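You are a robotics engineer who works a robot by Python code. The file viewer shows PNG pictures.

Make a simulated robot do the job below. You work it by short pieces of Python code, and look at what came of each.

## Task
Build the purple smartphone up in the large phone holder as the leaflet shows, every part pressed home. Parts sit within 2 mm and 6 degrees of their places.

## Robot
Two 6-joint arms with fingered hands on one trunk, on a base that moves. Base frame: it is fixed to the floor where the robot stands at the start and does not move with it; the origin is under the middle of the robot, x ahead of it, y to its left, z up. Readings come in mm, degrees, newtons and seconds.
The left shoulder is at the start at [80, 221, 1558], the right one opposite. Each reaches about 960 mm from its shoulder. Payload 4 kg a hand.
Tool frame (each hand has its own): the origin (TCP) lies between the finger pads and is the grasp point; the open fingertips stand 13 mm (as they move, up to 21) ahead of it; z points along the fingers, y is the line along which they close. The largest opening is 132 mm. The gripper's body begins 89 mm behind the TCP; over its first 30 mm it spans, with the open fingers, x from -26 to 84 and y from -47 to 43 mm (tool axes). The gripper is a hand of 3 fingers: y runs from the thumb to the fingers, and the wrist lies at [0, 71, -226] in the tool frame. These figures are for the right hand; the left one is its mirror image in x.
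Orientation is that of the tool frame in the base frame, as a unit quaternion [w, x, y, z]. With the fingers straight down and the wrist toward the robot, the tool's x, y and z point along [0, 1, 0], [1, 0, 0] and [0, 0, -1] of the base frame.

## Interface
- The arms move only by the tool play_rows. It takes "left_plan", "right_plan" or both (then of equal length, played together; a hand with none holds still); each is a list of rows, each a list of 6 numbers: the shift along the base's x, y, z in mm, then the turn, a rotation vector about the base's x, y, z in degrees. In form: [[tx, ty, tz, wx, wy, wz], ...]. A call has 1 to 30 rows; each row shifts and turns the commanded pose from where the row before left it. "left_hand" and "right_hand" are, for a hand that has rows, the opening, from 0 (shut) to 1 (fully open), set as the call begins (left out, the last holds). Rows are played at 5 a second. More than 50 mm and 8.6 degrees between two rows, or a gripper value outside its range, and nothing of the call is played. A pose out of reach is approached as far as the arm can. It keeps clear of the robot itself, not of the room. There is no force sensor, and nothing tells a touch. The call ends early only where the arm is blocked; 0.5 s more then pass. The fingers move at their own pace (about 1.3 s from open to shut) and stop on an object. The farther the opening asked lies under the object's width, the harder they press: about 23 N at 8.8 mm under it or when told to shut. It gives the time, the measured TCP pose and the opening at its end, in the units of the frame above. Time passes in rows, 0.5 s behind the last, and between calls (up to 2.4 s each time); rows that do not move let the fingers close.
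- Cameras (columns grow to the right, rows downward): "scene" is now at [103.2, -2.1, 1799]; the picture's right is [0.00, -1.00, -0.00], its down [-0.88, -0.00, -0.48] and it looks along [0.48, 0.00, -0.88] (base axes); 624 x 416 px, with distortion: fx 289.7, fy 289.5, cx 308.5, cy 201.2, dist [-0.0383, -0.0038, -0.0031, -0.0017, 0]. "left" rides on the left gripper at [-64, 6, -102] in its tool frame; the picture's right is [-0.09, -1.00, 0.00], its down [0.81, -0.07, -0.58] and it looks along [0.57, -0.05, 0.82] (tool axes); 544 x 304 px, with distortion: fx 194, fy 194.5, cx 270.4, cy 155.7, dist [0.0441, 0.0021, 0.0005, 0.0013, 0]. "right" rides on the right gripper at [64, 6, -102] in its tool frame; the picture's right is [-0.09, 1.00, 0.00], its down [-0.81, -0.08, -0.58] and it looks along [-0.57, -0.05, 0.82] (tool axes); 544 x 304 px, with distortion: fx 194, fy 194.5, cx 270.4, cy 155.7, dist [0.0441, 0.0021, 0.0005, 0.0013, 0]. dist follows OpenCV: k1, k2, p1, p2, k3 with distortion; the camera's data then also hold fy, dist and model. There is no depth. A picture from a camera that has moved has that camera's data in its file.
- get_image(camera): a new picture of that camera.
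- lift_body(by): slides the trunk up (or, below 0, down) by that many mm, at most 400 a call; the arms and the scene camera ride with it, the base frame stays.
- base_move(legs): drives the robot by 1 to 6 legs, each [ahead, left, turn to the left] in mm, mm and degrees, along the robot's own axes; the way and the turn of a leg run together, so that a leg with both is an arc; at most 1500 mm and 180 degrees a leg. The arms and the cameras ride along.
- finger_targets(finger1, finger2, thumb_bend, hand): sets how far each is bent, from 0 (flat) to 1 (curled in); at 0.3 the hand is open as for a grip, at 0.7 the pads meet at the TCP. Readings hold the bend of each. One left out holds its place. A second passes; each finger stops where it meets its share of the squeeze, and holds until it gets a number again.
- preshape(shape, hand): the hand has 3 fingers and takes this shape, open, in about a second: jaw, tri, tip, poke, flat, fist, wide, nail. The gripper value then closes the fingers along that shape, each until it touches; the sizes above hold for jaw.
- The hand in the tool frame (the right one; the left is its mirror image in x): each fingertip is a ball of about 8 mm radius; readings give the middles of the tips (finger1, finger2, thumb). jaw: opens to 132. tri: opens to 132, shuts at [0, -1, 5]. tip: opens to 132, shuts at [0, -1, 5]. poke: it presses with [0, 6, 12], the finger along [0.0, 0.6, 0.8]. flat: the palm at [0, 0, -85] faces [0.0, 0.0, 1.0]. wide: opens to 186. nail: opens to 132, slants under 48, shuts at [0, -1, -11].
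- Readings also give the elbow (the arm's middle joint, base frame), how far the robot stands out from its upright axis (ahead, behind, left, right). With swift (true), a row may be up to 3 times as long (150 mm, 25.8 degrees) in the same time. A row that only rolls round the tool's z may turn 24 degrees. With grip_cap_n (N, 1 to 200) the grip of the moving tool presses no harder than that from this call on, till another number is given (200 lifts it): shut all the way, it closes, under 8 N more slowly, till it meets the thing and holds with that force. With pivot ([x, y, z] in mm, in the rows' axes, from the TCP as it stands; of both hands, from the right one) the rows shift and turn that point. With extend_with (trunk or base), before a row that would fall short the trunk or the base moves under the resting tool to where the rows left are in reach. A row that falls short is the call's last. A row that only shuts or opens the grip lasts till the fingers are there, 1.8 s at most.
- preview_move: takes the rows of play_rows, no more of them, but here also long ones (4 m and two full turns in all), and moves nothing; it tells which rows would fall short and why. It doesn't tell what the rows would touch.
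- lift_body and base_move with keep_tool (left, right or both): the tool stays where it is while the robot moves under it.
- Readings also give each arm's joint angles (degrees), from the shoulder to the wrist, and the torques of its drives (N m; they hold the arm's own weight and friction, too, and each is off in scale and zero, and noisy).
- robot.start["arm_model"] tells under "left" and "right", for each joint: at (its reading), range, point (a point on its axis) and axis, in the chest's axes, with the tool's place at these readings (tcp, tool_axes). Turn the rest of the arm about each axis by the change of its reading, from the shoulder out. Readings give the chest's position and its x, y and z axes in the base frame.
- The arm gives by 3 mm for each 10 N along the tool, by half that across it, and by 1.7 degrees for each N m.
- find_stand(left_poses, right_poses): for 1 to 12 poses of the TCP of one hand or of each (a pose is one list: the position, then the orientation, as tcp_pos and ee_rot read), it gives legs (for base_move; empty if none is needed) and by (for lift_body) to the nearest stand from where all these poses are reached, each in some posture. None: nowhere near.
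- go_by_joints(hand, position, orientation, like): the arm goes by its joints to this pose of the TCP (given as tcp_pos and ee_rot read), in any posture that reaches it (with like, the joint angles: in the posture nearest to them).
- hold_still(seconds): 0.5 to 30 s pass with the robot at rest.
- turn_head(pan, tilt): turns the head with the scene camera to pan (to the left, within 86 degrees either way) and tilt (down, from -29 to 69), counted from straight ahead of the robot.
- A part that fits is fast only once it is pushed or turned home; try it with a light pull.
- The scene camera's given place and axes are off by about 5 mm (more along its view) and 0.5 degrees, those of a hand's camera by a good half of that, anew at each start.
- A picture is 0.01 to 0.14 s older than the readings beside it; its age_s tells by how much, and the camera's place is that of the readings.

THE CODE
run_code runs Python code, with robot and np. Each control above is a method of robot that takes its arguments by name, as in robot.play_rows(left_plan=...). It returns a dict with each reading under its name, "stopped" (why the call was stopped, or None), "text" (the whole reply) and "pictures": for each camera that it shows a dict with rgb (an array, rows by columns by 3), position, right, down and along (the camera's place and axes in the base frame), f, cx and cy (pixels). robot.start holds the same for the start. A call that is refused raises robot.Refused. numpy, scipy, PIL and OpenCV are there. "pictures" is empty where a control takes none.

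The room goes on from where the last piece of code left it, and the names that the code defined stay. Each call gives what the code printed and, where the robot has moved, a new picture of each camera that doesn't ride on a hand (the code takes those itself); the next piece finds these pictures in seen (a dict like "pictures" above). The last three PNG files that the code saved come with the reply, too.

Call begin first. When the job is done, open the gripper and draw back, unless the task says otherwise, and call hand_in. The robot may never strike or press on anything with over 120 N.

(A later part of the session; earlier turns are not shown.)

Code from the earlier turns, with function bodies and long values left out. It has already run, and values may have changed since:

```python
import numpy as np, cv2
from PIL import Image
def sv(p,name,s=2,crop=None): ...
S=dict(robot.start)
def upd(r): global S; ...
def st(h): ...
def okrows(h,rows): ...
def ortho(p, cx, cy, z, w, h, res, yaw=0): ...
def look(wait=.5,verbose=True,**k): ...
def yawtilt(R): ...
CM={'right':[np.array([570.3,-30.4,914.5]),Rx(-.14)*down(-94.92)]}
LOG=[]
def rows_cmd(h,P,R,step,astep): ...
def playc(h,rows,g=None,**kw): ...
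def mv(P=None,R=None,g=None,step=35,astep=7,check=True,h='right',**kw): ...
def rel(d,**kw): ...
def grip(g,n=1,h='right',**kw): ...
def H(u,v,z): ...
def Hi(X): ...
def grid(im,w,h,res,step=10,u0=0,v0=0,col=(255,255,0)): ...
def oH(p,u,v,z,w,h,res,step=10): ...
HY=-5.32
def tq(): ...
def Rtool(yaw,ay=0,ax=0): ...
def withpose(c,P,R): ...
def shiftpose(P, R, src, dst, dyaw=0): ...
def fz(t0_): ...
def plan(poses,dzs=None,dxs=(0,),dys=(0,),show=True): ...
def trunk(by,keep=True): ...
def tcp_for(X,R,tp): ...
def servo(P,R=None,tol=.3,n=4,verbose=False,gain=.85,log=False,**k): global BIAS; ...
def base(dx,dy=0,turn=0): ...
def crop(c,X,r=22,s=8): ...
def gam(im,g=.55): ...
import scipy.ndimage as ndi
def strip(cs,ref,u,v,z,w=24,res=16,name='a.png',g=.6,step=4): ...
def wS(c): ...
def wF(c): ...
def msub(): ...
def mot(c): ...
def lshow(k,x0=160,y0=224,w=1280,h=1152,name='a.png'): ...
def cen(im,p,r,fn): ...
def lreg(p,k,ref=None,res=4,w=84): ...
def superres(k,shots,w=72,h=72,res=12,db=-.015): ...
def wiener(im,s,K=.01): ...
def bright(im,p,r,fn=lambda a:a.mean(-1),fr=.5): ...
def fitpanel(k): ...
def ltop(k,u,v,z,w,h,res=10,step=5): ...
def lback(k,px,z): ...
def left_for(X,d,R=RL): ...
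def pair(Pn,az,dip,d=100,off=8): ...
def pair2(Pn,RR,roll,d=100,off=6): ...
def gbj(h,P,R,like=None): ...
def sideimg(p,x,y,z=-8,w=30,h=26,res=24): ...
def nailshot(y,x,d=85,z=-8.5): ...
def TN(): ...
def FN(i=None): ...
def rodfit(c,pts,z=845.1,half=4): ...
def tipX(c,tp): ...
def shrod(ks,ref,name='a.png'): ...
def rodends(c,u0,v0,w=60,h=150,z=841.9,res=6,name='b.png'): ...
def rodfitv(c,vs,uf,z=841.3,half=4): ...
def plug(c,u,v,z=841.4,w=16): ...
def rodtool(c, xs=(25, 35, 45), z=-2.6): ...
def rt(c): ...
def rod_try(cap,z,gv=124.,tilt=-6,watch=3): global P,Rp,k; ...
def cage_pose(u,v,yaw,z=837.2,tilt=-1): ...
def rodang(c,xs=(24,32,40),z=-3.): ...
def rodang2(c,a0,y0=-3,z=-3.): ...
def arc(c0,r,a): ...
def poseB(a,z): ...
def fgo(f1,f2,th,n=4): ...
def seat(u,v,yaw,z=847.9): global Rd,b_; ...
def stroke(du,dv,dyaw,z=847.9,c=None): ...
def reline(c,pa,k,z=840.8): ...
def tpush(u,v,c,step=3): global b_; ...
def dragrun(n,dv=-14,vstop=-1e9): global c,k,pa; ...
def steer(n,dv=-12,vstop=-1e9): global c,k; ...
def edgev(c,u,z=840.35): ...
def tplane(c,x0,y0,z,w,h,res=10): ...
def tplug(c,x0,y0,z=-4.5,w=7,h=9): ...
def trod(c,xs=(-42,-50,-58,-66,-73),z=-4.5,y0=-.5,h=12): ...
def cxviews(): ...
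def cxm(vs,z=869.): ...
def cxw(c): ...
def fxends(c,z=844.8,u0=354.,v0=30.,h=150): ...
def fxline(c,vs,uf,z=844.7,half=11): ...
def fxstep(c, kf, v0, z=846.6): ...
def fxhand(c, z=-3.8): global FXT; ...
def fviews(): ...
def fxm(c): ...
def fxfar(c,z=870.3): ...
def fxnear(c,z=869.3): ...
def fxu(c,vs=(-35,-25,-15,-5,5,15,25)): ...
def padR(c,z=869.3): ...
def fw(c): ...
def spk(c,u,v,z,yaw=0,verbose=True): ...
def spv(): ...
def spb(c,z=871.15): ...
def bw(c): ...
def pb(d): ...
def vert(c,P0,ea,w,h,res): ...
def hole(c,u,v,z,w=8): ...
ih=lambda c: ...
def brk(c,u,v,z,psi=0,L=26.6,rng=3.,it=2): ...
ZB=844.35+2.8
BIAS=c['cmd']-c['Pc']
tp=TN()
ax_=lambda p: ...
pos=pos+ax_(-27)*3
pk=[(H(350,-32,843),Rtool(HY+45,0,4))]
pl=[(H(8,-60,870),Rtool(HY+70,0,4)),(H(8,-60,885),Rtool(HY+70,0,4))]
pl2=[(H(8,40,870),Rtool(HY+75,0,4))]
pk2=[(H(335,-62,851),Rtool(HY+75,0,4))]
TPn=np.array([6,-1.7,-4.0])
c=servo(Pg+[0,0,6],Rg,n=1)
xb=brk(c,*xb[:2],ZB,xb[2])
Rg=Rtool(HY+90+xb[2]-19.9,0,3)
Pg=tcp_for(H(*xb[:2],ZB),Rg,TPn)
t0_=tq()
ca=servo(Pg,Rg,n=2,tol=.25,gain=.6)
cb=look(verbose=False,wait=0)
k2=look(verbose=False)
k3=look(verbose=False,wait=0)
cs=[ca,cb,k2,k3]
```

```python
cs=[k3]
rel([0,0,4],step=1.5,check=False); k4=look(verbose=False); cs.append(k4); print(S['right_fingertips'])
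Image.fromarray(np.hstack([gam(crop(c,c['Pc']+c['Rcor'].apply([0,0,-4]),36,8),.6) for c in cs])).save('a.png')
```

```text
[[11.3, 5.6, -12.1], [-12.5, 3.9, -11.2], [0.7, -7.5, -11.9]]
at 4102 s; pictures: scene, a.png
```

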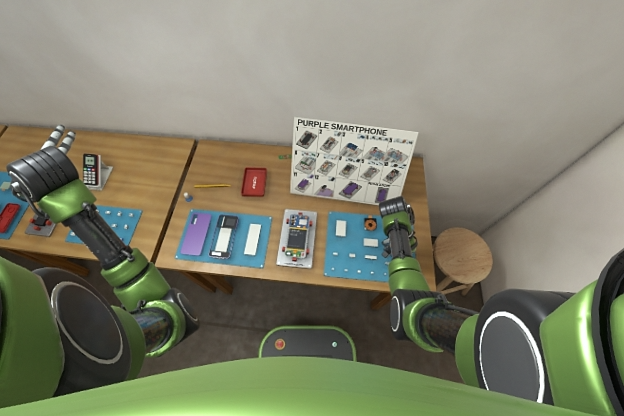

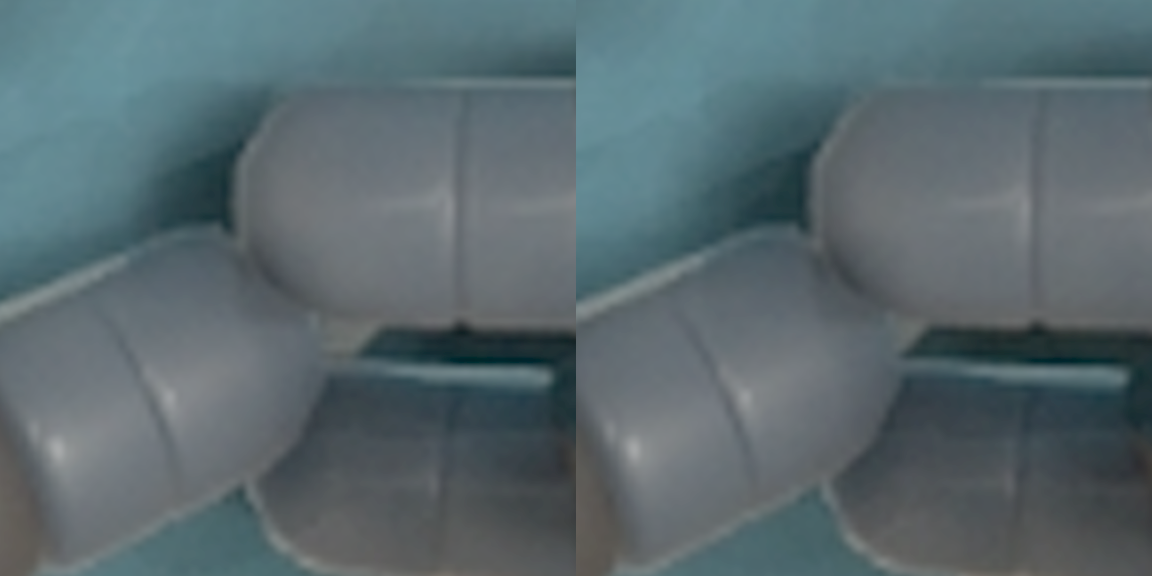

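```python
rel([0,0,4],step=2,check=False); grip(44/132,6,grip_cap_n=30); k5=look(verbose=False)
Image.fromarray(grid(gam(oH(k5,347,-37,ZB,60,50,14,0),.8),60,50,14,5,347,-37)).save('b.png'); print(brk(k5,343,-34,ZB,-30,rng=5,it=3))
```

```text
[338.66 -30.62  12.46   7.4   -0.01]
at 4106 s; pictures: scene, b.png
```

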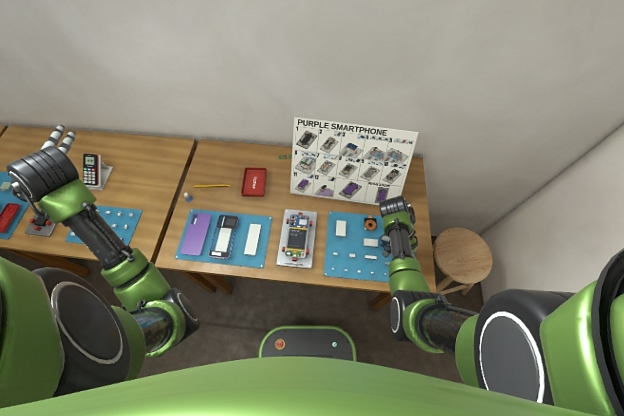

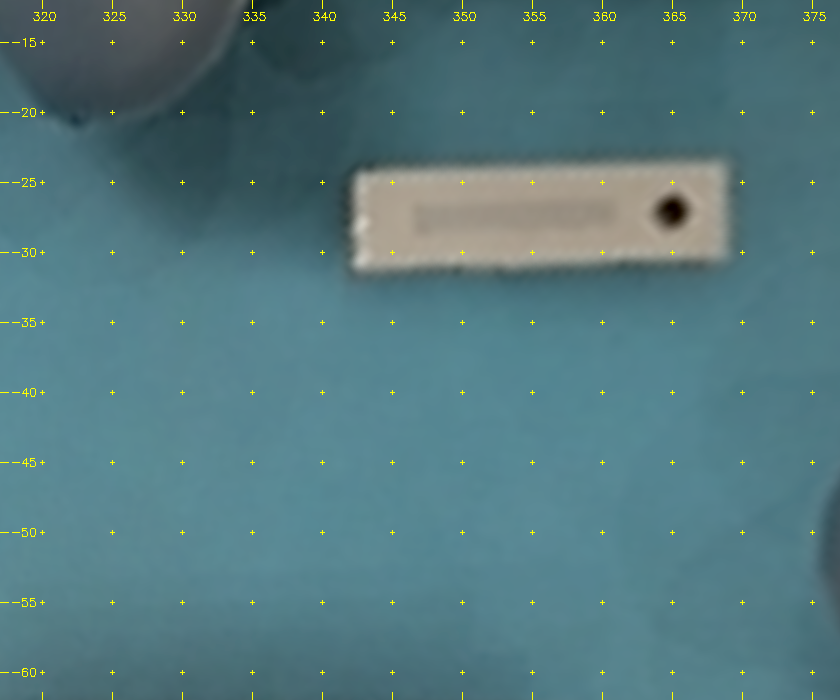

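```python
xb=brk(k5,355.7,-27.3,ZB,2); print(xb)
Rg=Rtool(HY+90+xb[2]-19.9,0,2); TPn=np.array([6,-1.7,-3.65]); Pg=tcp_for(H(*xb[:2],ZB),Rg,TPn)
rel([0,0,12],step=6); mv(Pg+BIAS+[0,0,22],Rg,step=8); grip(22/132,5,grip_cap_n=200); c=servo(Pg+[0,0,22],Rg,n=1); mv(Pg+BIAS+[0,0,6],Rg,step=4); c=servo(Pg+[0,0,6],Rg,n=1); xb=brk(c,*xb[:2],ZB,xb[2]); print(xb)
Rg=Rtool(HY+90+xb[2]-19.9,0,2); Pg=tcp_for(H(*xb[:2],ZB),Rg,TPn)
mv(Pg+BIAS+[0,0,2],Rg,step=2,check=False); servo(Pg+[0,0,2],Rg,n=1); t0_=tq(); mv(Pg+BIAS,Rg,step=1.,check=False); ca=servo(Pg,Rg,n=3,tol=.22,gain=.6); print(Hi(Pg).round(2),brk(ca,*xb[:2],ZB,xb[2]),round(fz(t0_),1),S['right_fingertips']); cs=[ca]
grip(17/132,3,grip_cap_n=2); upd(robot.hold_still(seconds=1)); cb=look(verbose=False,wait=0); print(S['right_fingertips'],S['right_finger_gap'],Hi(cb['Pc']).round(2),brk(cb,*xb[:2],ZB,xb[2])); cs.append(cb)
Image.fromarray(np.hstack([gam(crop(c,c['Pc']+c['Rcor'].apply(TPn),40,7),.7) for c in cs])).save('a.png')
```

```text
[355.8  -27.34   1.59   7.2   -1.26]
servo [355.96, -21.12, 865.2] [71.62, -1.57, 0.89] err [-0.05 -0.22  0.25] n 6 bias [-0.9  0.1 -0.7]
servo [356.66, -21.45, 849.75] [71.62, -2.1, 0.93] err [ 0.34  0.44 -0.3 ] n 7 bias [-0.5  0.3 -0.3]
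[355.9  -27.39   1.59   7.2   -1.18]
servo [356.15, -20.43, 845.15] [71.66, -1.65, 0.96] err [-0.78 -0.08  0.29] n 6 bias [-1.  -0.2 -0.3]
servo [355.87, -21.53, 843.72] [71.62, -1.69, 0.63] err [ 0.28 -0.45 -0.28] n 5 bias [-0.6  0.  -0.5]
[356.29 -21.2  843.44] [356.   -27.39   1.59   7.2   -1.19] 0.6 [[12.1, 18.6, -11.5], [-12.0, 18.3, -11.1], [-0.5, -20.2, -12.8]]
[[11.8, 16.1, -11.1], [-12.4, 17.3, -11.5], [0.3, -17.1, -11.9]] 18.0 [355.9  -21.53 843.74] [355.6  -27.4    1.59   7.2   -1.08]
at 4123 s; pictures: scene, a.png
```

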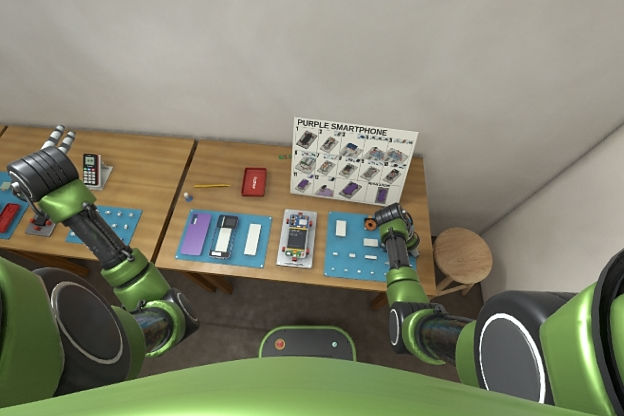

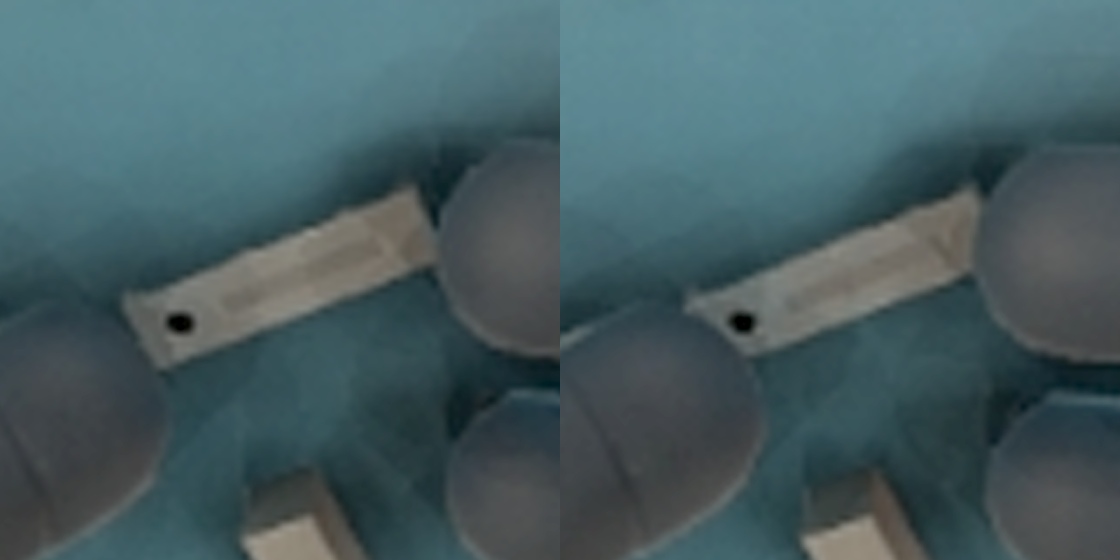

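```python
grip(13/132,3,grip_cap_n=2); cs=[]
for i in range(3):
    cb=look(verbose=False,wait=.5); print(S['right_fingertips'],S['right_finger_gap'],Hi(cb['Pc']).round(2),brk(cb,*xb[:2],ZB,xb[2])); cs.append(cb)
Image.fromarray(np.hstack([gam(crop(c,c['Pc']+c['Rcor'].apply(TPn),36,6),.7) for c in cs])).save('a.png')
```

```text
[[12.5, 15.2, -10.9], [-11.8, 13.5, -10.1], [-0.2, -16.4, -11.5]] 14.3 [355.95 -21.51 843.69] [353.88 -26.8    1.59   7.2   -1.07]
[[12.5, 15.2, -10.9], [-11.8, 13.5, -10.1], [-0.2, -16.4, -11.5]] 14.3 [355.95 -21.52 843.68] [353.88 -26.8    1.59   7.2   -1.12]
[[12.5, 15.2, -10.9], [-11.8, 13.5, -10.1], [-0.2, -16.4, -11.5]] 14.3 [355.95 -21.5  843.68] [353.78 -26.8    1.59   7.2   -1.08]
at 4125 s; pictures: scene, a.png
```

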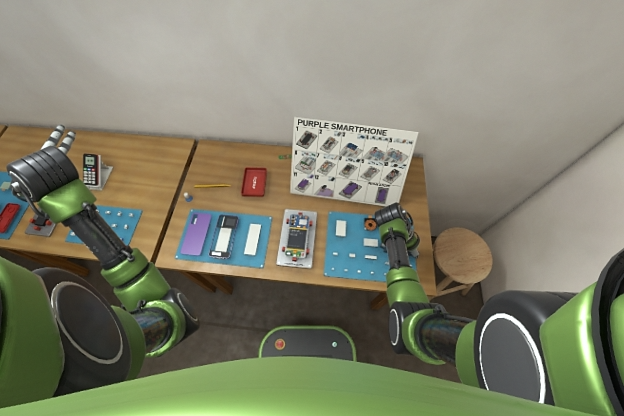

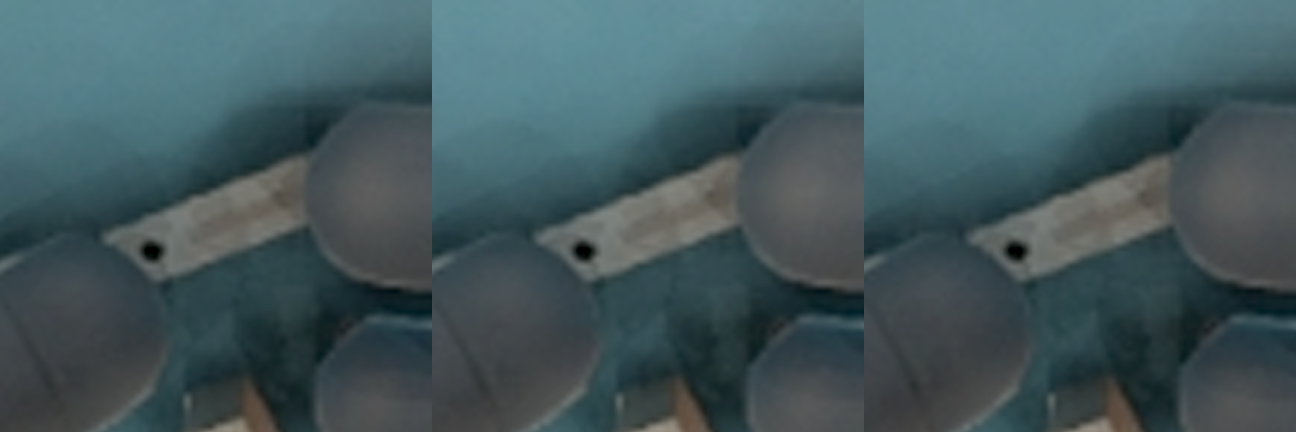

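```python
ihb=lambda c:brk(withpose(c,cb['Pc'],cb['Rcor']),353.85,-26.8,ZB,1.6,rng=2)
rel([0,0,3],step=1,check=False); k2=look(verbose=False); print(S['right_fingertips'],Hi(k2['Pc']).round(2),ihb(k2)); cs=[cb,k2]; t_=S['time']
for i in range(3):
    playc('right',[[0,6,0,0,0,0],[0,6,0,0,0,0],[0,-6,0,0,0,0],[0,-6,0,0,0,0]]); k3=look(verbose=False); print(S['right_fingertips'],ihb(k3),round(S['time']-t_,1))
cs.append(k3)
Image.fromarray(np.hstack([gam(crop(c,c['Pc']+c['Rcor'].apply(TPn),36,6),.7) for c in cs])).save('a.png')
```

```text
[[12.5, 15.2, -10.9], [-11.8, 13.5, -10.1], [-0.2, -16.4, -11.5]] [355.84 -21.63 845.87] [353.18 -27.73   1.3    7.1   -1.21]
[[12.5, 15.2, -10.9], [-11.8, 13.5, -10.1], [-0.2, -16.4, -11.5]] [353.4  -28.67   1.28   7.    -1.15] 1.7
[[12.5, 15.2, -10.9], [-11.8, 13.5, -10.1], [-0.2, -16.4, -11.5]] [353.59 -28.41   1.6    7.    -1.18] 3.4
[[12.5, 15.2, -10.9], [-11.8, 13.5, -10.1], [-0.2, -16.4, -11.5]] [352.99 -28.41   0.98   7.    -1.17] 5.1
at 4132 s; pictures: scene, a.png
```

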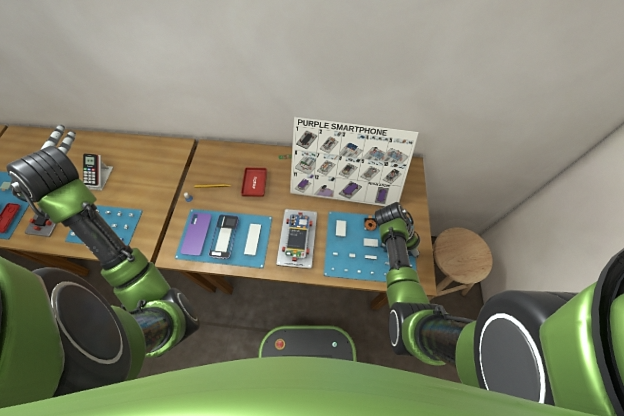

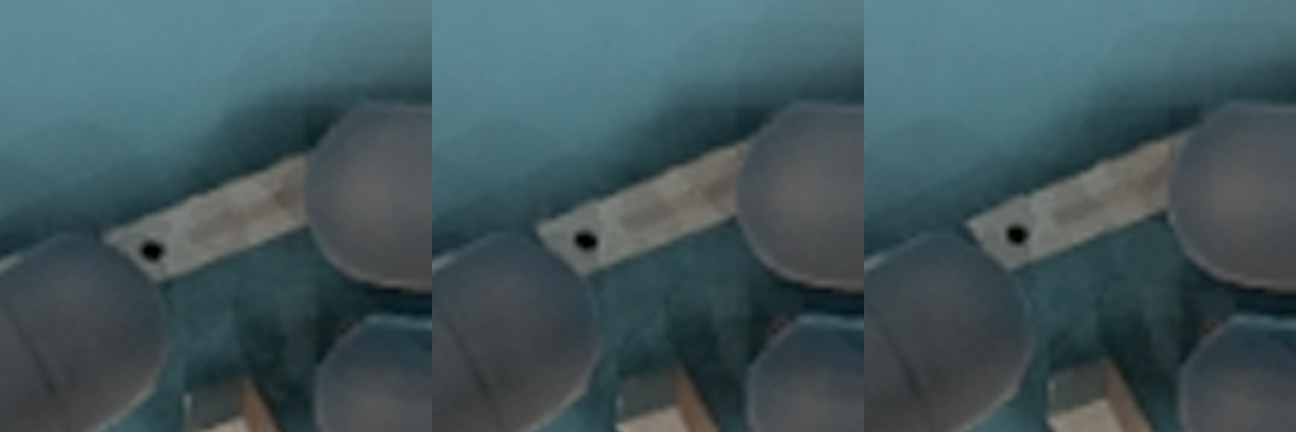

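```python
grip(24/132,4,grip_cap_n=200); c=look(verbose=False); xb=brk(c,353.85,-26.8,ZB,1.6); print(xb)
Rg=Rtool(HY+90+xb[2]-19.9,0,2.5); Pg=tcp_for(H(*xb[:2],ZB),Rg,[6,-1.0,-3.65])
mv(Pg+BIAS+[0,0,2],Rg,step=2,check=False); servo(Pg+[0,0,2],Rg,n=2); t0_=np.mean([tq() for _ in range(1)],0); b_=BIAS.copy(); cs=[]
for dz in (.8,0,-.6,-1.2,-1.8,-2.4,-3.):
    mv(Pg+b_+[0,0,dz],step=1,check=False); c=look(verbose=False,wait=0); cs.append(c); print(dz,round(Pg[2]+dz,2),Hi(c['Pc']).round(2),round(c['tcp'][2]-c['cmd'][2],1),round(fz(t0_),1),S['right_fingertips'])
mv(Pg+b_+[0,0,1],step=1.5,check=False)
Image.fromarray(np.hstack([gam(c['rgb'][100:190,225:325].repeat(4,0).repeat(4,1),.7) for c in (cs[0],cs[4],cs[6])])).save('a.png')
```

```text
[353.95 -26.7    1.6    7.2   -1.26]
servo [355.3, -20.82, 845.23] [71.63, -2.23, 1.15] err [0.1  0.26 0.23] n 7 bias [-0.6  0.2 -0.3]
0.8 844.26 [354.88 -20.93 844.01] 0.4 -1.3 [[12.1, 18.4, -10.8], [-11.8, 19.9, -10.7], [-0.2, -20.5, -11.9]]
0 843.46 [354.84 -20.77 843.58] 1.1 -0.7 [[12.1, 18.4, -10.8], [-11.8, 19.9, -10.7], [-0.2, -20.5, -11.9]]
-0.6 842.86 [354.88 -20.77 843.62] 1.8 -0.4 [[12.1, 18.4, -10.8], [-11.8, 19.9, -10.7], [-0.2, -20.5, -11.9]]
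-1.2 842.26 [355.02 -21.   842.72] 1.6 0.5 [[12.1, 18.4, -10.8], [-11.8, 19.9, -10.7], [-0.2, -20.5, -11.9]]
-1.8 841.66 [355.13 -21.01 842.51] 2.0 0.3 [[12.1, 18.4, -10.8], [-11.8, 19.9, -10.7], [-0.2, -20.5, -11.9]]
-2.4 841.06 [355.02 -21.12 841.28] 0.8 1.7 [[12.1, 18.4, -10.8], [-11.8, 19.9, -10.7], [-0.2, -20.5, -11.9]]
-3.0 840.46 [354.43 -20.97 841.68] 1.8 2.7 [[12.1, 18.4, -10.8], [-11.8, 19.9, -10.7], [-0.2, -20.5, -11.9]]
at 4139 s; pictures: scene, a.png
```

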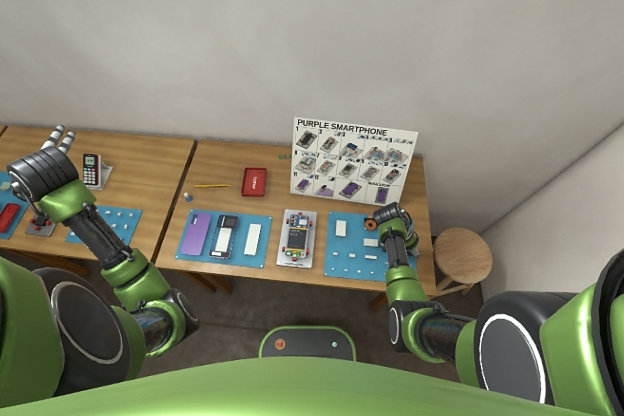

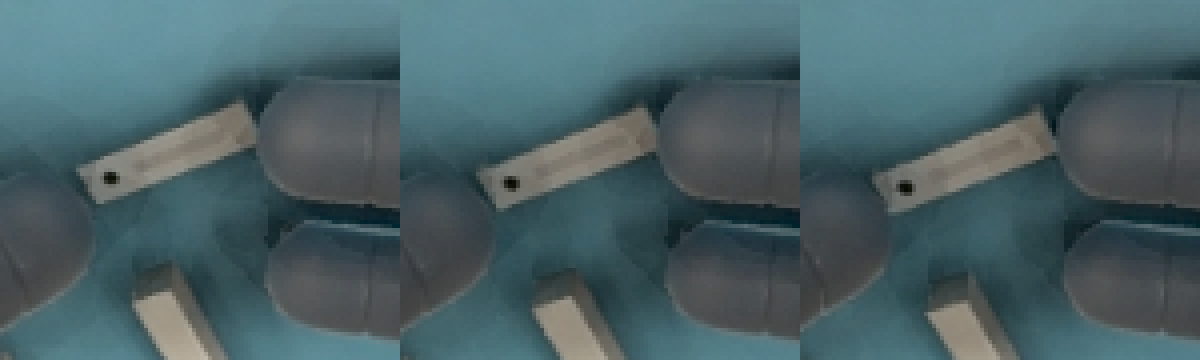

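```python
def zserv(P,R,n=5,tol=.25,gain=.7):
    # come down from above so that the arm's friction acts one way only
    c=look(verbose=False,sp=1.2)
    for i in range(n):
        e=P-c['Pc']
        if np.abs(e).max()<tol: break
        playc('right',[[float(x) for x in np.clip(e*gain,-.7,.7)]+[0,0,0]]); c=look(verbose=False,sp=1.2,wait=0)
    print('zserv',Hi(c['Pc']).round(2),(P-c['Pc']).round(2),c['nfid']); return c
c=look(verbose=False); xb=brk(c,*xb[:2],ZB,xb[2]); print(xb)
Rg=Rtool(HY+90+xb[2]-19.9,0,2.5); TPn=np.array([5.9,-1.3,-5.1]); Pg=tcp_for(H(*xb[:2],ZB),Rg,TPn); print(Hi(Pg).round(2))
mv(Pg+b_,Rg,step=1,check=False); ca=zserv(Pg,Rg); print(brk(ca,*xb[:2],ZB,xb[2]),round(fz(t0_),1),S['right_fingertips']); cs=[ca]
grip(14/132,4,grip_cap_n=2); cb=look(verbose=False,wait=1); x0=brk(cb,*xb[:2],ZB,xb[2]); print(S['right_fingertips'],S['right_finger_gap'],Hi(cb['Pc']).round(2),x0); cs.append(cb); t_=S['time']
ihb=lambda c:brk(withpose(c,cb['Pc'],cb['Rcor']),*x0[:2],ZB,x0[2],rng=2)
rel([0,0,4],step=1,check=False); k2=look(verbose=False); print(S['right_fingertips'],Hi(k2['Pc']).round(2),ihb(k2)); cs.append(k2)
Image.fromarray(np.hstack([gam(cv2.resize(c['rgb'][100:190,225:325],None,fx=4,fy=4,interpolation=cv2.INTER_CUBIC),.7) for c in cs])).save('a.png')
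```

```text
[353.85 -26.75   1.6    7.2   -1.28]
[354.68 -20.81 842.  ]
zserv [354.75 -20.63 842.1 ] [-0.17  0.09 -0.1 ] 5
[353.85 -26.75   1.6    7.2   -1.24] -0.5 [[12.1, 18.4, -10.8], [-11.8, 19.9, -10.7], [-0.2, -20.5, -11.9]]
[[11.9, 16.8, -10.6], [-11.3, 16.2, -11.2], [-0.8, -17.4, -12.0]] 16.9 [354.93 -20.47 841.68] [354.26 -27.     2.55   7.15  -0.91]
[[11.9, 16.8, -10.6], [-11.3, 16.2, -11.2], [-0.8, -17.4, -12.0]] [354.42 -19.89 845.13] [354.07 -27.17   1.98   7.25  -0.89]
at 4146 s; pictures: scene, a.png
```

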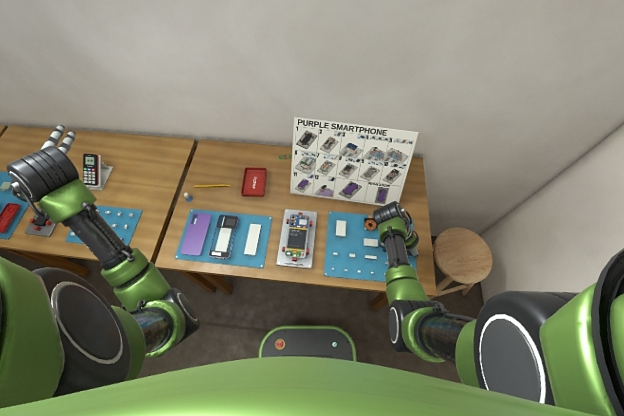

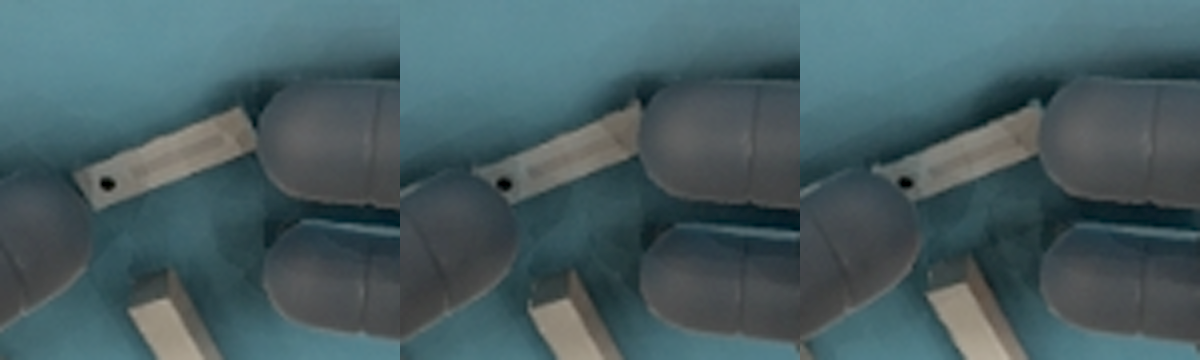

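```python
cs=[k2]
for i in range(4):
    playc('right',[[0,6,0,0,0,0],[0,6,0,0,0,0],[0,-6,0,0,0,0],[0,-6,0,0,0,0]]); k3=look(verbose=False); print(S['right_fingertips'],ihb(k3),round(S['time']-t_,1)); cs.append(k3)
Image.fromarray(np.hstack([gam(cv2.resize(c['rgb'][100:190,225:325],None,fx=4,fy=4,interpolation=cv2.INTER_CUBIC),.7) for c in cs[::2]])).save('a.png')
PT,R2=shiftpose(cb['Pc'],cb['Rcor'],H(*ihb(k3)[:2],0),H(5.2,-64.15,0),-ihb(k3)[2]); PT[2]=869.9; print(Hi(PT),yawtilt(R2)-[HY,0,0])
print(okrows('right',rows_cmd('right',np.r_[PT[:2],884],R2,30,8))[1][:300])
```

```text
[[11.9, 16.8, -10.6], [-11.3, 16.2, -11.2], [-0.8, -17.4, -12.0]] [353.97 -27.17   2.14   7.3   -0.88] 3.8
[[11.9, 16.8, -10.6], [-11.3, 16.2, -11.2], [-0.8, -17.4, -12.0]] [354.07 -27.17   2.14   7.3   -0.93] 5.6
[[11.9, 16.8, -10.6], [-11.3, 16.2, -11.2], [-0.8, -17.4, -12.0]] [353.97 -27.18   2.14   7.25  -0.9 ] 7.4
[[11.9, 16.8, -10.6], [-11.3, 16.2, -11.2], [-0.8, -17.4, -12.0]] [354.07 -27.18   2.07   7.3   -0.9 ] 9.3
[  6.3051946  -57.47283187 869.9       ] [69.5487842  -2.17720888  1.26327641]
every row is in reach
right fingertips at the last pose, as now bent (base frame): [[560.0, -15.0, 894.0], [581.0, -27.0, 894.0], [556.0, -51.0, 897.0]]
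at 4153 s; pictures: scene, a.png
```

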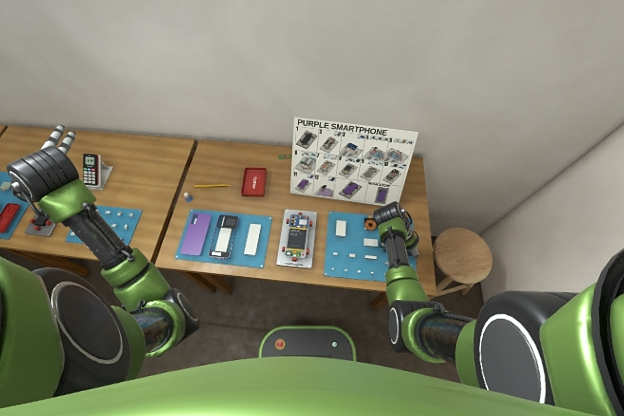

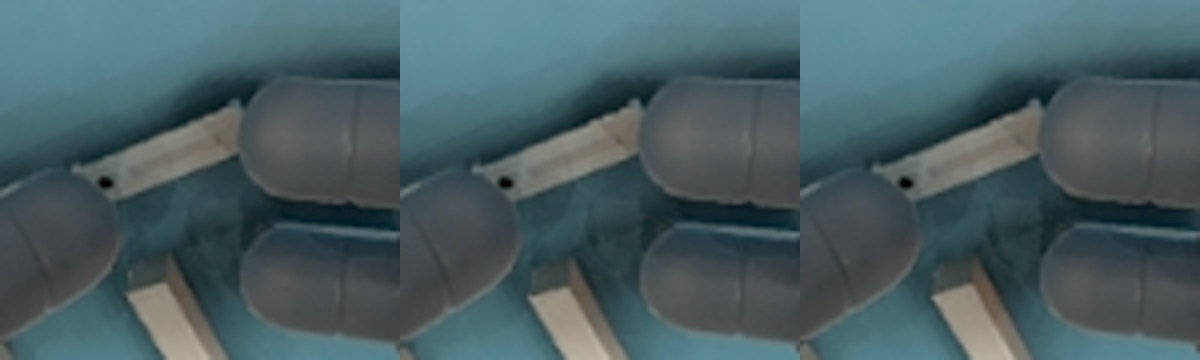

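```python
PT[2]=869.7; xh=ihb(k3)
mv(np.r_[CM['right'][0][:2],862],step=5,check=False); mv(H(110,-50,880),R2,step=16); mv(np.r_[PT[:2],880]+BIAS,R2,step=14); c=look(verbose=False,sp=3); BIAS=c['cmd']-c['Pc']; print(ihb(c),BIAS); st('right')
mv(PT+BIAS+[0,0,3],R2,step=3,check=False); k5=servo(PT+[0,0,3],R2,n=2,tol=.25); mv(PT+BIAS,R2,step=1,check=False); k6=zserv(PT,R2); a=ihb(k6); print(a,yawtilt(k6['Rcor'])-[HY,0,0])
ZH=ZB+k6['Pc'][2]-cb['Pc'][2]; print(ZH,brk(k6,5.2,-64.15,ZH,0,rng=2))
strip([k6],None,5,-64,ZH,w=44,res=14,name='b.png',g=.8); sv(k6,'a.png',2)
```

```text
[355.93 -26.34   2.07   7.8   -0.3 ] [-0.20319497 -0.38932862  0.0436083 ]
right t 4160.7 [561.  -35.  880.1] rv [-1.4  2.1 64.4] gap 13.8 J [-40.7, 24.9, 0.0, 45.1, -16.3, -109.1, -23.1] chestz 1581.0
servo [6.16, -57.99, 872.39] [69.7, -2.16, 1.65] err [ 0.5  -0.19  0.31] n 12 bias [-0.1 -0.1  0.2]
zserv [  6.54 -57.46 869.89] [ 0.01  0.23 -0.19] 12
[353.42 -28.33   6.93   7.15  -0.21] [69.68664885 -2.2229656   1.21526682]
875.3525308128327 [  4.8  -65.28   5.1    7.1   -0.21]
at 4169 s; pictures: scene, b.png, a.png
```

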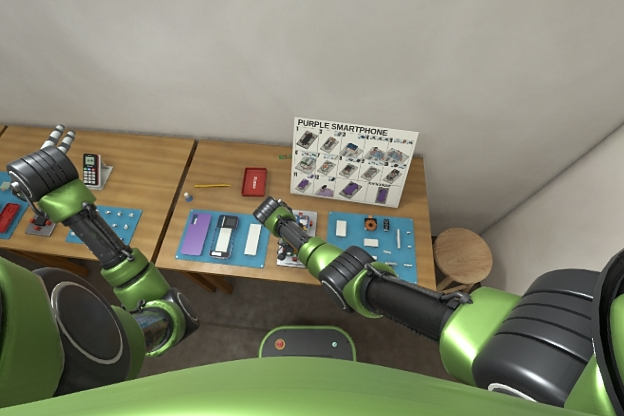

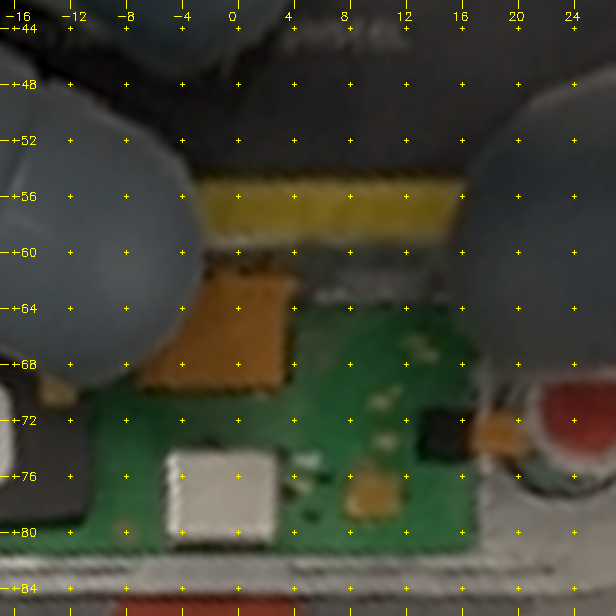

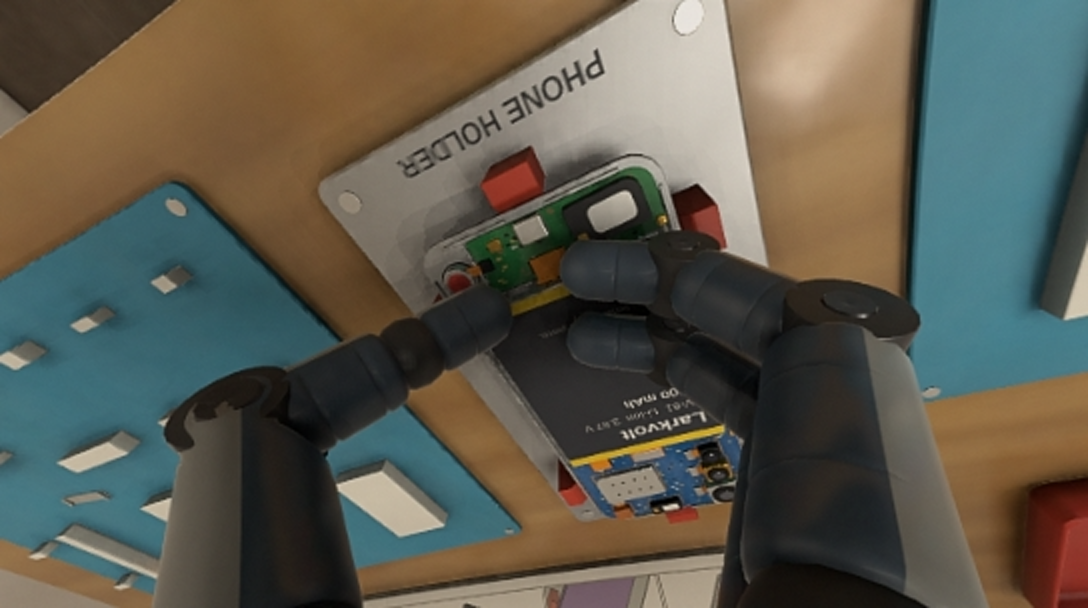

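```python
rel([0,0,22],step=6,check=False); grip(60/132,4,grip_cap_n=200); mv(H(330,-20,890),Rtool(HY+80),step=30); c=look(verbose=False,sp=3); BIAS=c['cmd']-c['Pc']; mv(H(330,-15,875)+BIAS,Rtool(HY+80),step=10); c=look()
sv(c,'a.png',2); Image.fromarray(oH(c,330,-30,847.15,110,90,9,10)).save('b.png')
for l in LOG[-22:-3]: print(l[0],Hi(l[1]).round(1),l[2].round(1),l[3].round(1),l[4].round(1))
```

```text
loc {'rTR': 0.02, 'lens1': 0.15, 'lens2': 0.11, 'ris3': 0.22, 'brL': 0.11} {'matRR': (11, 0.01), 'matRT': (7, -0.06)} d [-0.55  0.09 -0.22  0.01  0.11  0.09] sig [0.13 0.16 0.23 0.09 0.09 0.07]
4142.7 [354.7 -21.  841.1] [ 0.8 -1.1  0.7] [66.4 -2.3  1. ] [ 0.1  0.2 -0.2]
4145.2 [354.7 -21.  845.1] [ 1.8  0.9 -0.2] [66.4 -2.3  1. ] [ 0.1  0.2 -0.2]
4147.0 [354.7 -21.  845.1] [1.6 0.7 0.2] [66.4 -2.3  1. ] [ 0.1  0.2 -0.2]
4148.8 [354.7 -21.  845.1] [0.7 1.2 1.5] [66.4 -2.3  1. ] [ 0.1  0.3 -0.2]
4150.6 [354.7 -21.  845.1] [0.2 0.  0. ] [66.4 -2.3  1. ] [ 0.1  0.2 -0.2]
4152.5 [354.7 -21.  845.1] [ 0.2  0.2 -0.7] [66.4 -2.3  1. ] [ 0.1  0.2 -0.2]
4154.3 [354.7 -21.  862. ] [2.  0.3 0.8] [66.4 -2.3  1. ] [ 0.1  0.2 -0.2]
4158.1 [110. -50. 880.] [-1.5  2.  -0.2] [64.2 -2.2  1.3] [ 0.  -0.3  0.2]
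4160.2 [  6.1 -58.1 879.7] [-0.3  1.8  0.4] [64.2 -2.2  1.3] [ 0.  -0.3  0.2]
4161.6 [  6.7 -57.6 872.7] [2.  0.9 0.5] [64.2 -2.2  1.3] [ 0.1 -0.2  0.2]
4163.0 [  7.2 -58.1 872.9] [ 0.7  2.  -0.5] [64.1 -2.2  1.4] [ 0.2 -0.5  0.2]
4164.3 [  6.2 -58.  872.7] [0.1 0.2 0.4] [64.  -2.3  1.5] [0.1 0.2 0.3]
4165.7 [  6.4 -57.6 869.9] [-0.   0.4 -0.3] [64.2 -2.2  1.3] [-0.  -0.1  0.1]
4166.4 [  6.5 -57.4 869.7] [-0.2  0.5 -0.2] [64.2 -2.2  1.3] [-0.  -0.1  0.1]
4167.1 [  6.5 -57.2 869.5] [ 0.3 -0.3  0.6] [64.2 -2.2  1.3] [-0.  -0.1  0.1]
4167.4 [  6.3 -57.1 869.6] [ 0.2 -0.5  0.7] [64.2 -2.2  1.3] [-0.  -0.1  0.1]
4168.0 [  5.8 -57.  869.8] [ 0.7 -0.6  0.7] [64.2 -2.2  1.3] [-0.  -0.1  0.1]
4168.5 [  5.9 -57.3 869.8] [-0.4 -0.1 -1.2] [64.2 -2.2  1.3] [-0.  -0.1  0.1]
4169.7 [  5.9 -57.3 891.8] [-0.6 -0.1 -1. ] [64.2 -2.2  1.3] [-0.  -0.1  0.1]
at 4176 s; pictures: scene, a.png, b.png
```

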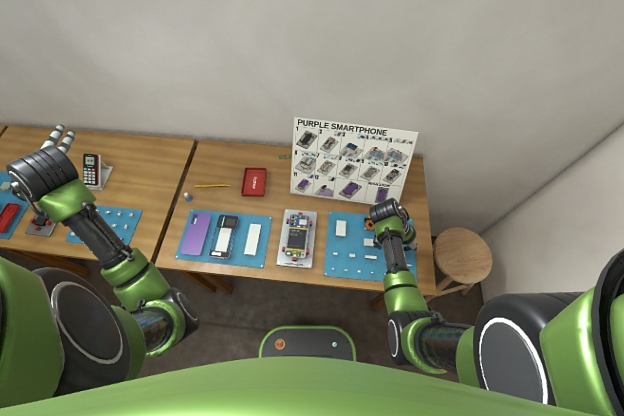

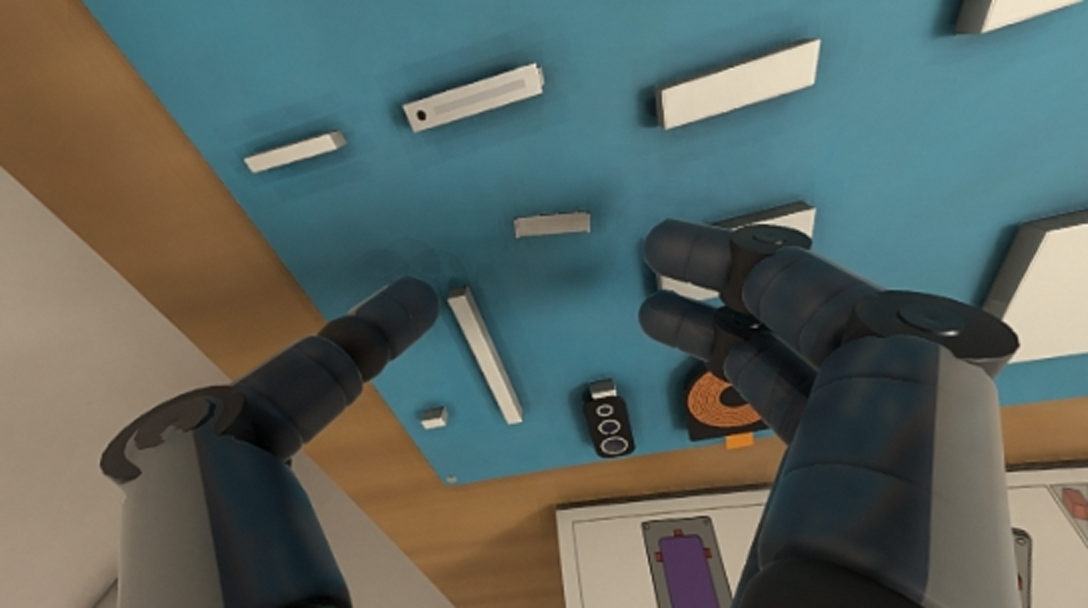

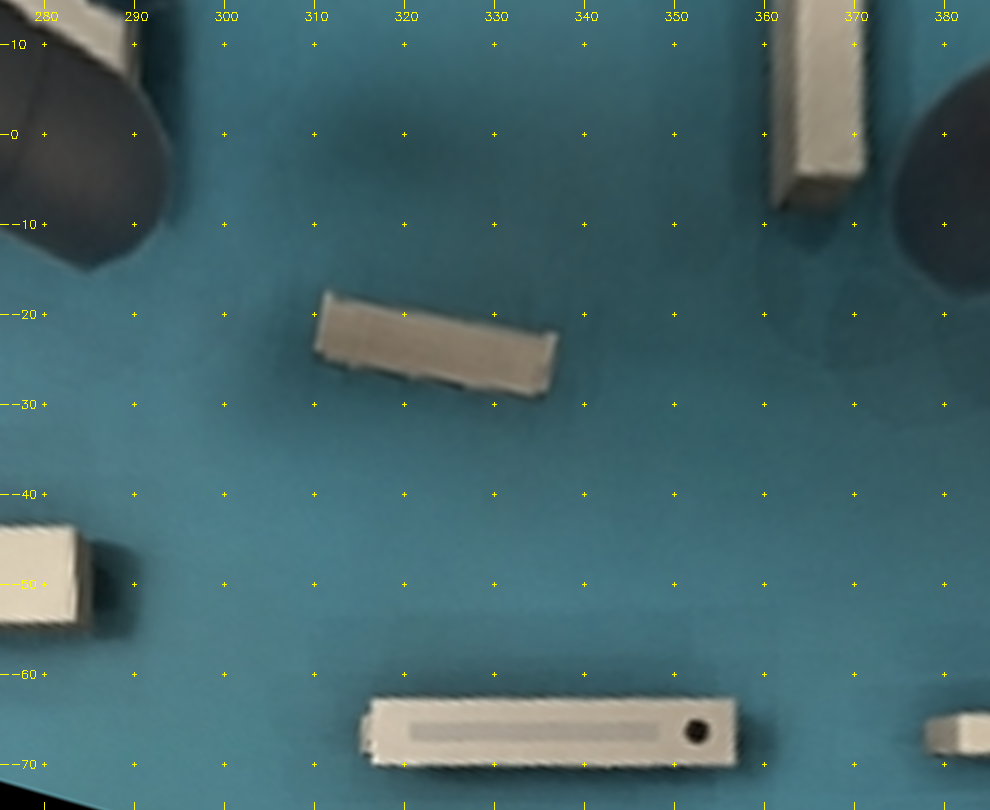

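```python
def rect(c,u,v,z,psi,w=40,h=20,thr=None):
    X=H(u,v,z); g=ortho(c,X[0],X[1],z,w,h,10,HY+psi).astype(np.float32); m=(g[...,0]-.5*(g[...,1]+g[...,2]))/(g.mean(2)+10); m=ndi.gaussian_filter(m,2)
    lab,n=ndi.label(m>(thr if thr is not None else (np.percentile(m,92)+np.percentile(m,30))/2)); k=np.argmax([(lab==i+1).sum() for i in range(n)])+1; yy,xx=np.nonzero(lab==k); p=np.c_[(xx+.5)/10-w/2,h/2-(yy+.5)/10]; mu=p.mean(0); ev,V=np.linalg.eigh(np.cov(p.T)); a=np.degrees(np.arctan(V[1,1]/V[0,1]))
    return np.round([*(np.array([u,v])+mu[0]*ax_(psi)+mu[1]*ax_(psi+90)),psi+a,*np.sqrt(12*ev)],2)
print(rect(c,323.5,-23.5,845.2,-10))
mv(H(330,-15,900),Rtool(HY+110),step=12); base(0,-130); grip(40/132,4,grip_cap_n=200)
Rf=Rtool(HY+170,0,5); mv(H(325,-5,875),Rf,step=15); c=look(sp=3); BIAS=c['cmd']-c['Pc']; xr=rect(c,323.5,-23.5,845.2,-10); print(xr,S['right_fingertips']); st('right')
sv(c,'a.png',2); Image.fromarray(grid(gam(oH(c,323,-23,845.2,50,30,18,0),.8),50,30,18,5,323,-23)).save('b.png')
```

```text
[323.55 -22.85 -10.03   7.5   26.68]
base [132.5 -74.9   0.5] -> [133.3, -201.4, 0.2]
loc {'rTR': 0.92, 'coil': 0.14, 'lens1': 0.15, 'lens2': 0.14, 'ris3': 0.18, 'brL': 0.21} {'matRB': (3, 0.04), 'matRT': (7, -0.08)} d [ 0.05 -0.    0.74 -0.07  0.15  0.05] sig [0.17 0.1  0.07 0.08 0.08 0.06]
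[322.72 -22.8  -10.69   7.68  27.5 ] [[11.8, 28.2, -10.5], [-11.9, 28.2, -11.5], [-0.2, -28.8, -10.9]]
right t 4185.3 [ 584.8 -359.7  876. ] rv [ -7.2   0.8 164.7] gap 39.9 J [-16.9, -10.9, 0.0, 88.7, -33.7, -42.8, -129.7] chestz 1579.8
at 4185 s; pictures: scene, a.png, b.png
```

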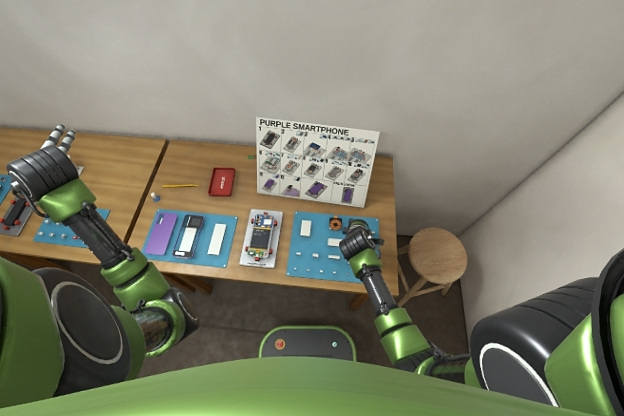

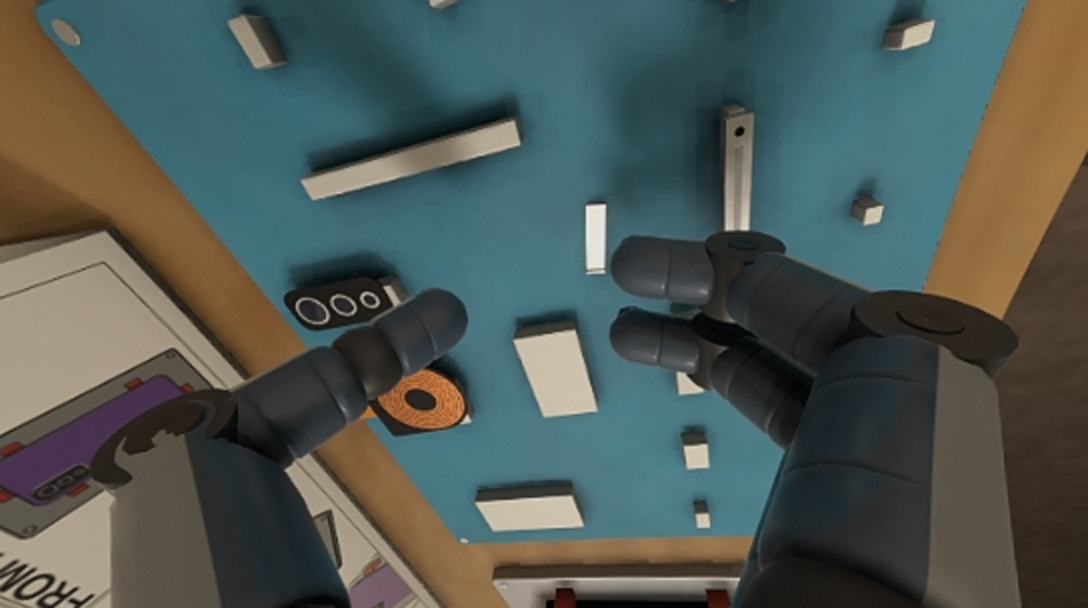

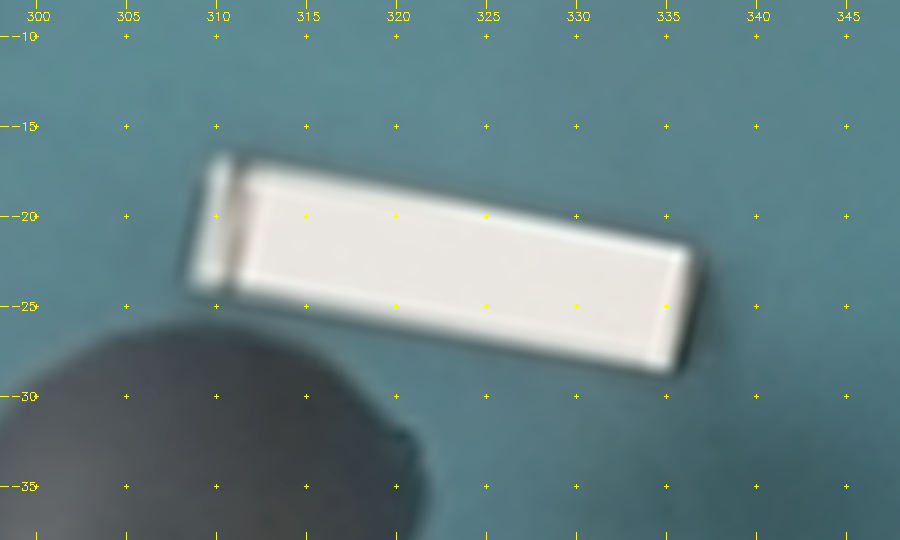

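```python
Rf=Rtool(HY+169.7,0,5); nn=ax_(90-10.3); C0=np.array([323.5,-22.9]); tpf=np.array([0,26.5,-2.5])
P=tcp_for(H(*(C0-nn*8.5),844.35),Rf,tpf); print(Hi(P).round(2))
mv(P+BIAS+[0,0,12],Rf,step=6); servo(P+[0,0,12],Rf,n=1); mv(P+BIAS+[0,0,3],Rf,step=3,check=False); c=servo(P+[0,0,3],Rf,n=1); b_=BIAS.copy(); t0_=tq(); lb0=brk(c,335.1,-66.8,855.15,0,L=38); cs=[]
for dz in (1.5,.8,.1,-.6,-1.3,-2.):
    mv(P+b_+[0,0,dz],step=1,check=False); c=look(verbose=False,wait=0); cs.append(c); print(dz,round(P[2]+dz,2),Hi(c['Pc']).round(2),round(fz(t0_),1),S['right_fingertips'])
mv(P+b_+[0,0,1],step=1.5,check=False); c=look(verbose=False); print(Hi(c['Pc']).round(2),rect(c,323.5,-23.5,845.2,-10))
sv(c,'a.png',4,(200,60,400,220))
```

```text
[326.74  -5.07 844.17]
servo [326.85, -4.56, 855.95] [169.68, -1.37, -4.59] err [-0.5   0.16  0.22] n 4 bias [-0.1  0.1 -0.7]
servo [326.77, -5.15, 847.29] [169.67, -1.34, -4.6] err [ 0.08  0.02 -0.12] n 5 bias [-0.   0.1 -0.7]
1.5 845.67 [326.99  -4.9  845.52] -1.5 [[11.8, 28.2, -10.5], [-11.9, 28.2, -11.5], [-0.2, -28.8, -10.9]]
0.8 844.97 [326.6   -4.63 845.41] -1.9 [[11.8, 28.2, -10.5], [-11.9, 28.2, -11.5], [-0.2, -28.8, -10.9]]
0.1 844.27 [326.47  -4.85 844.56] -1.8 [[11.8, 28.2, -10.5], [-11.9, 28.2, -11.5], [-0.2, -28.8, -10.9]]
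-0.6 843.57 [326.89  -4.72 843.5 ] -2.5 [[11.8, 28.2, -10.5], [-11.9, 28.2, -11.5], [-0.2, -28.8, -10.9]]
-1.3 842.87 [326.92  -4.52 843.21] -0.1 [[11.8, 28.2, -10.5], [-11.9, 28.2, -11.5], [-0.2, -28.8, -10.9]]
-2.0 842.17 [326.64  -4.8  842.48] 1.1 [[11.8, 28.2, -10.5], [-11.9, 28.2, -11.5], [-0.2, -28.8, -10.9]]
[326.97  -4.78 844.3 ] [320.7  -25.13  -6.38  14.76  31.09]
at 4194 s; pictures: scene, a.png
```

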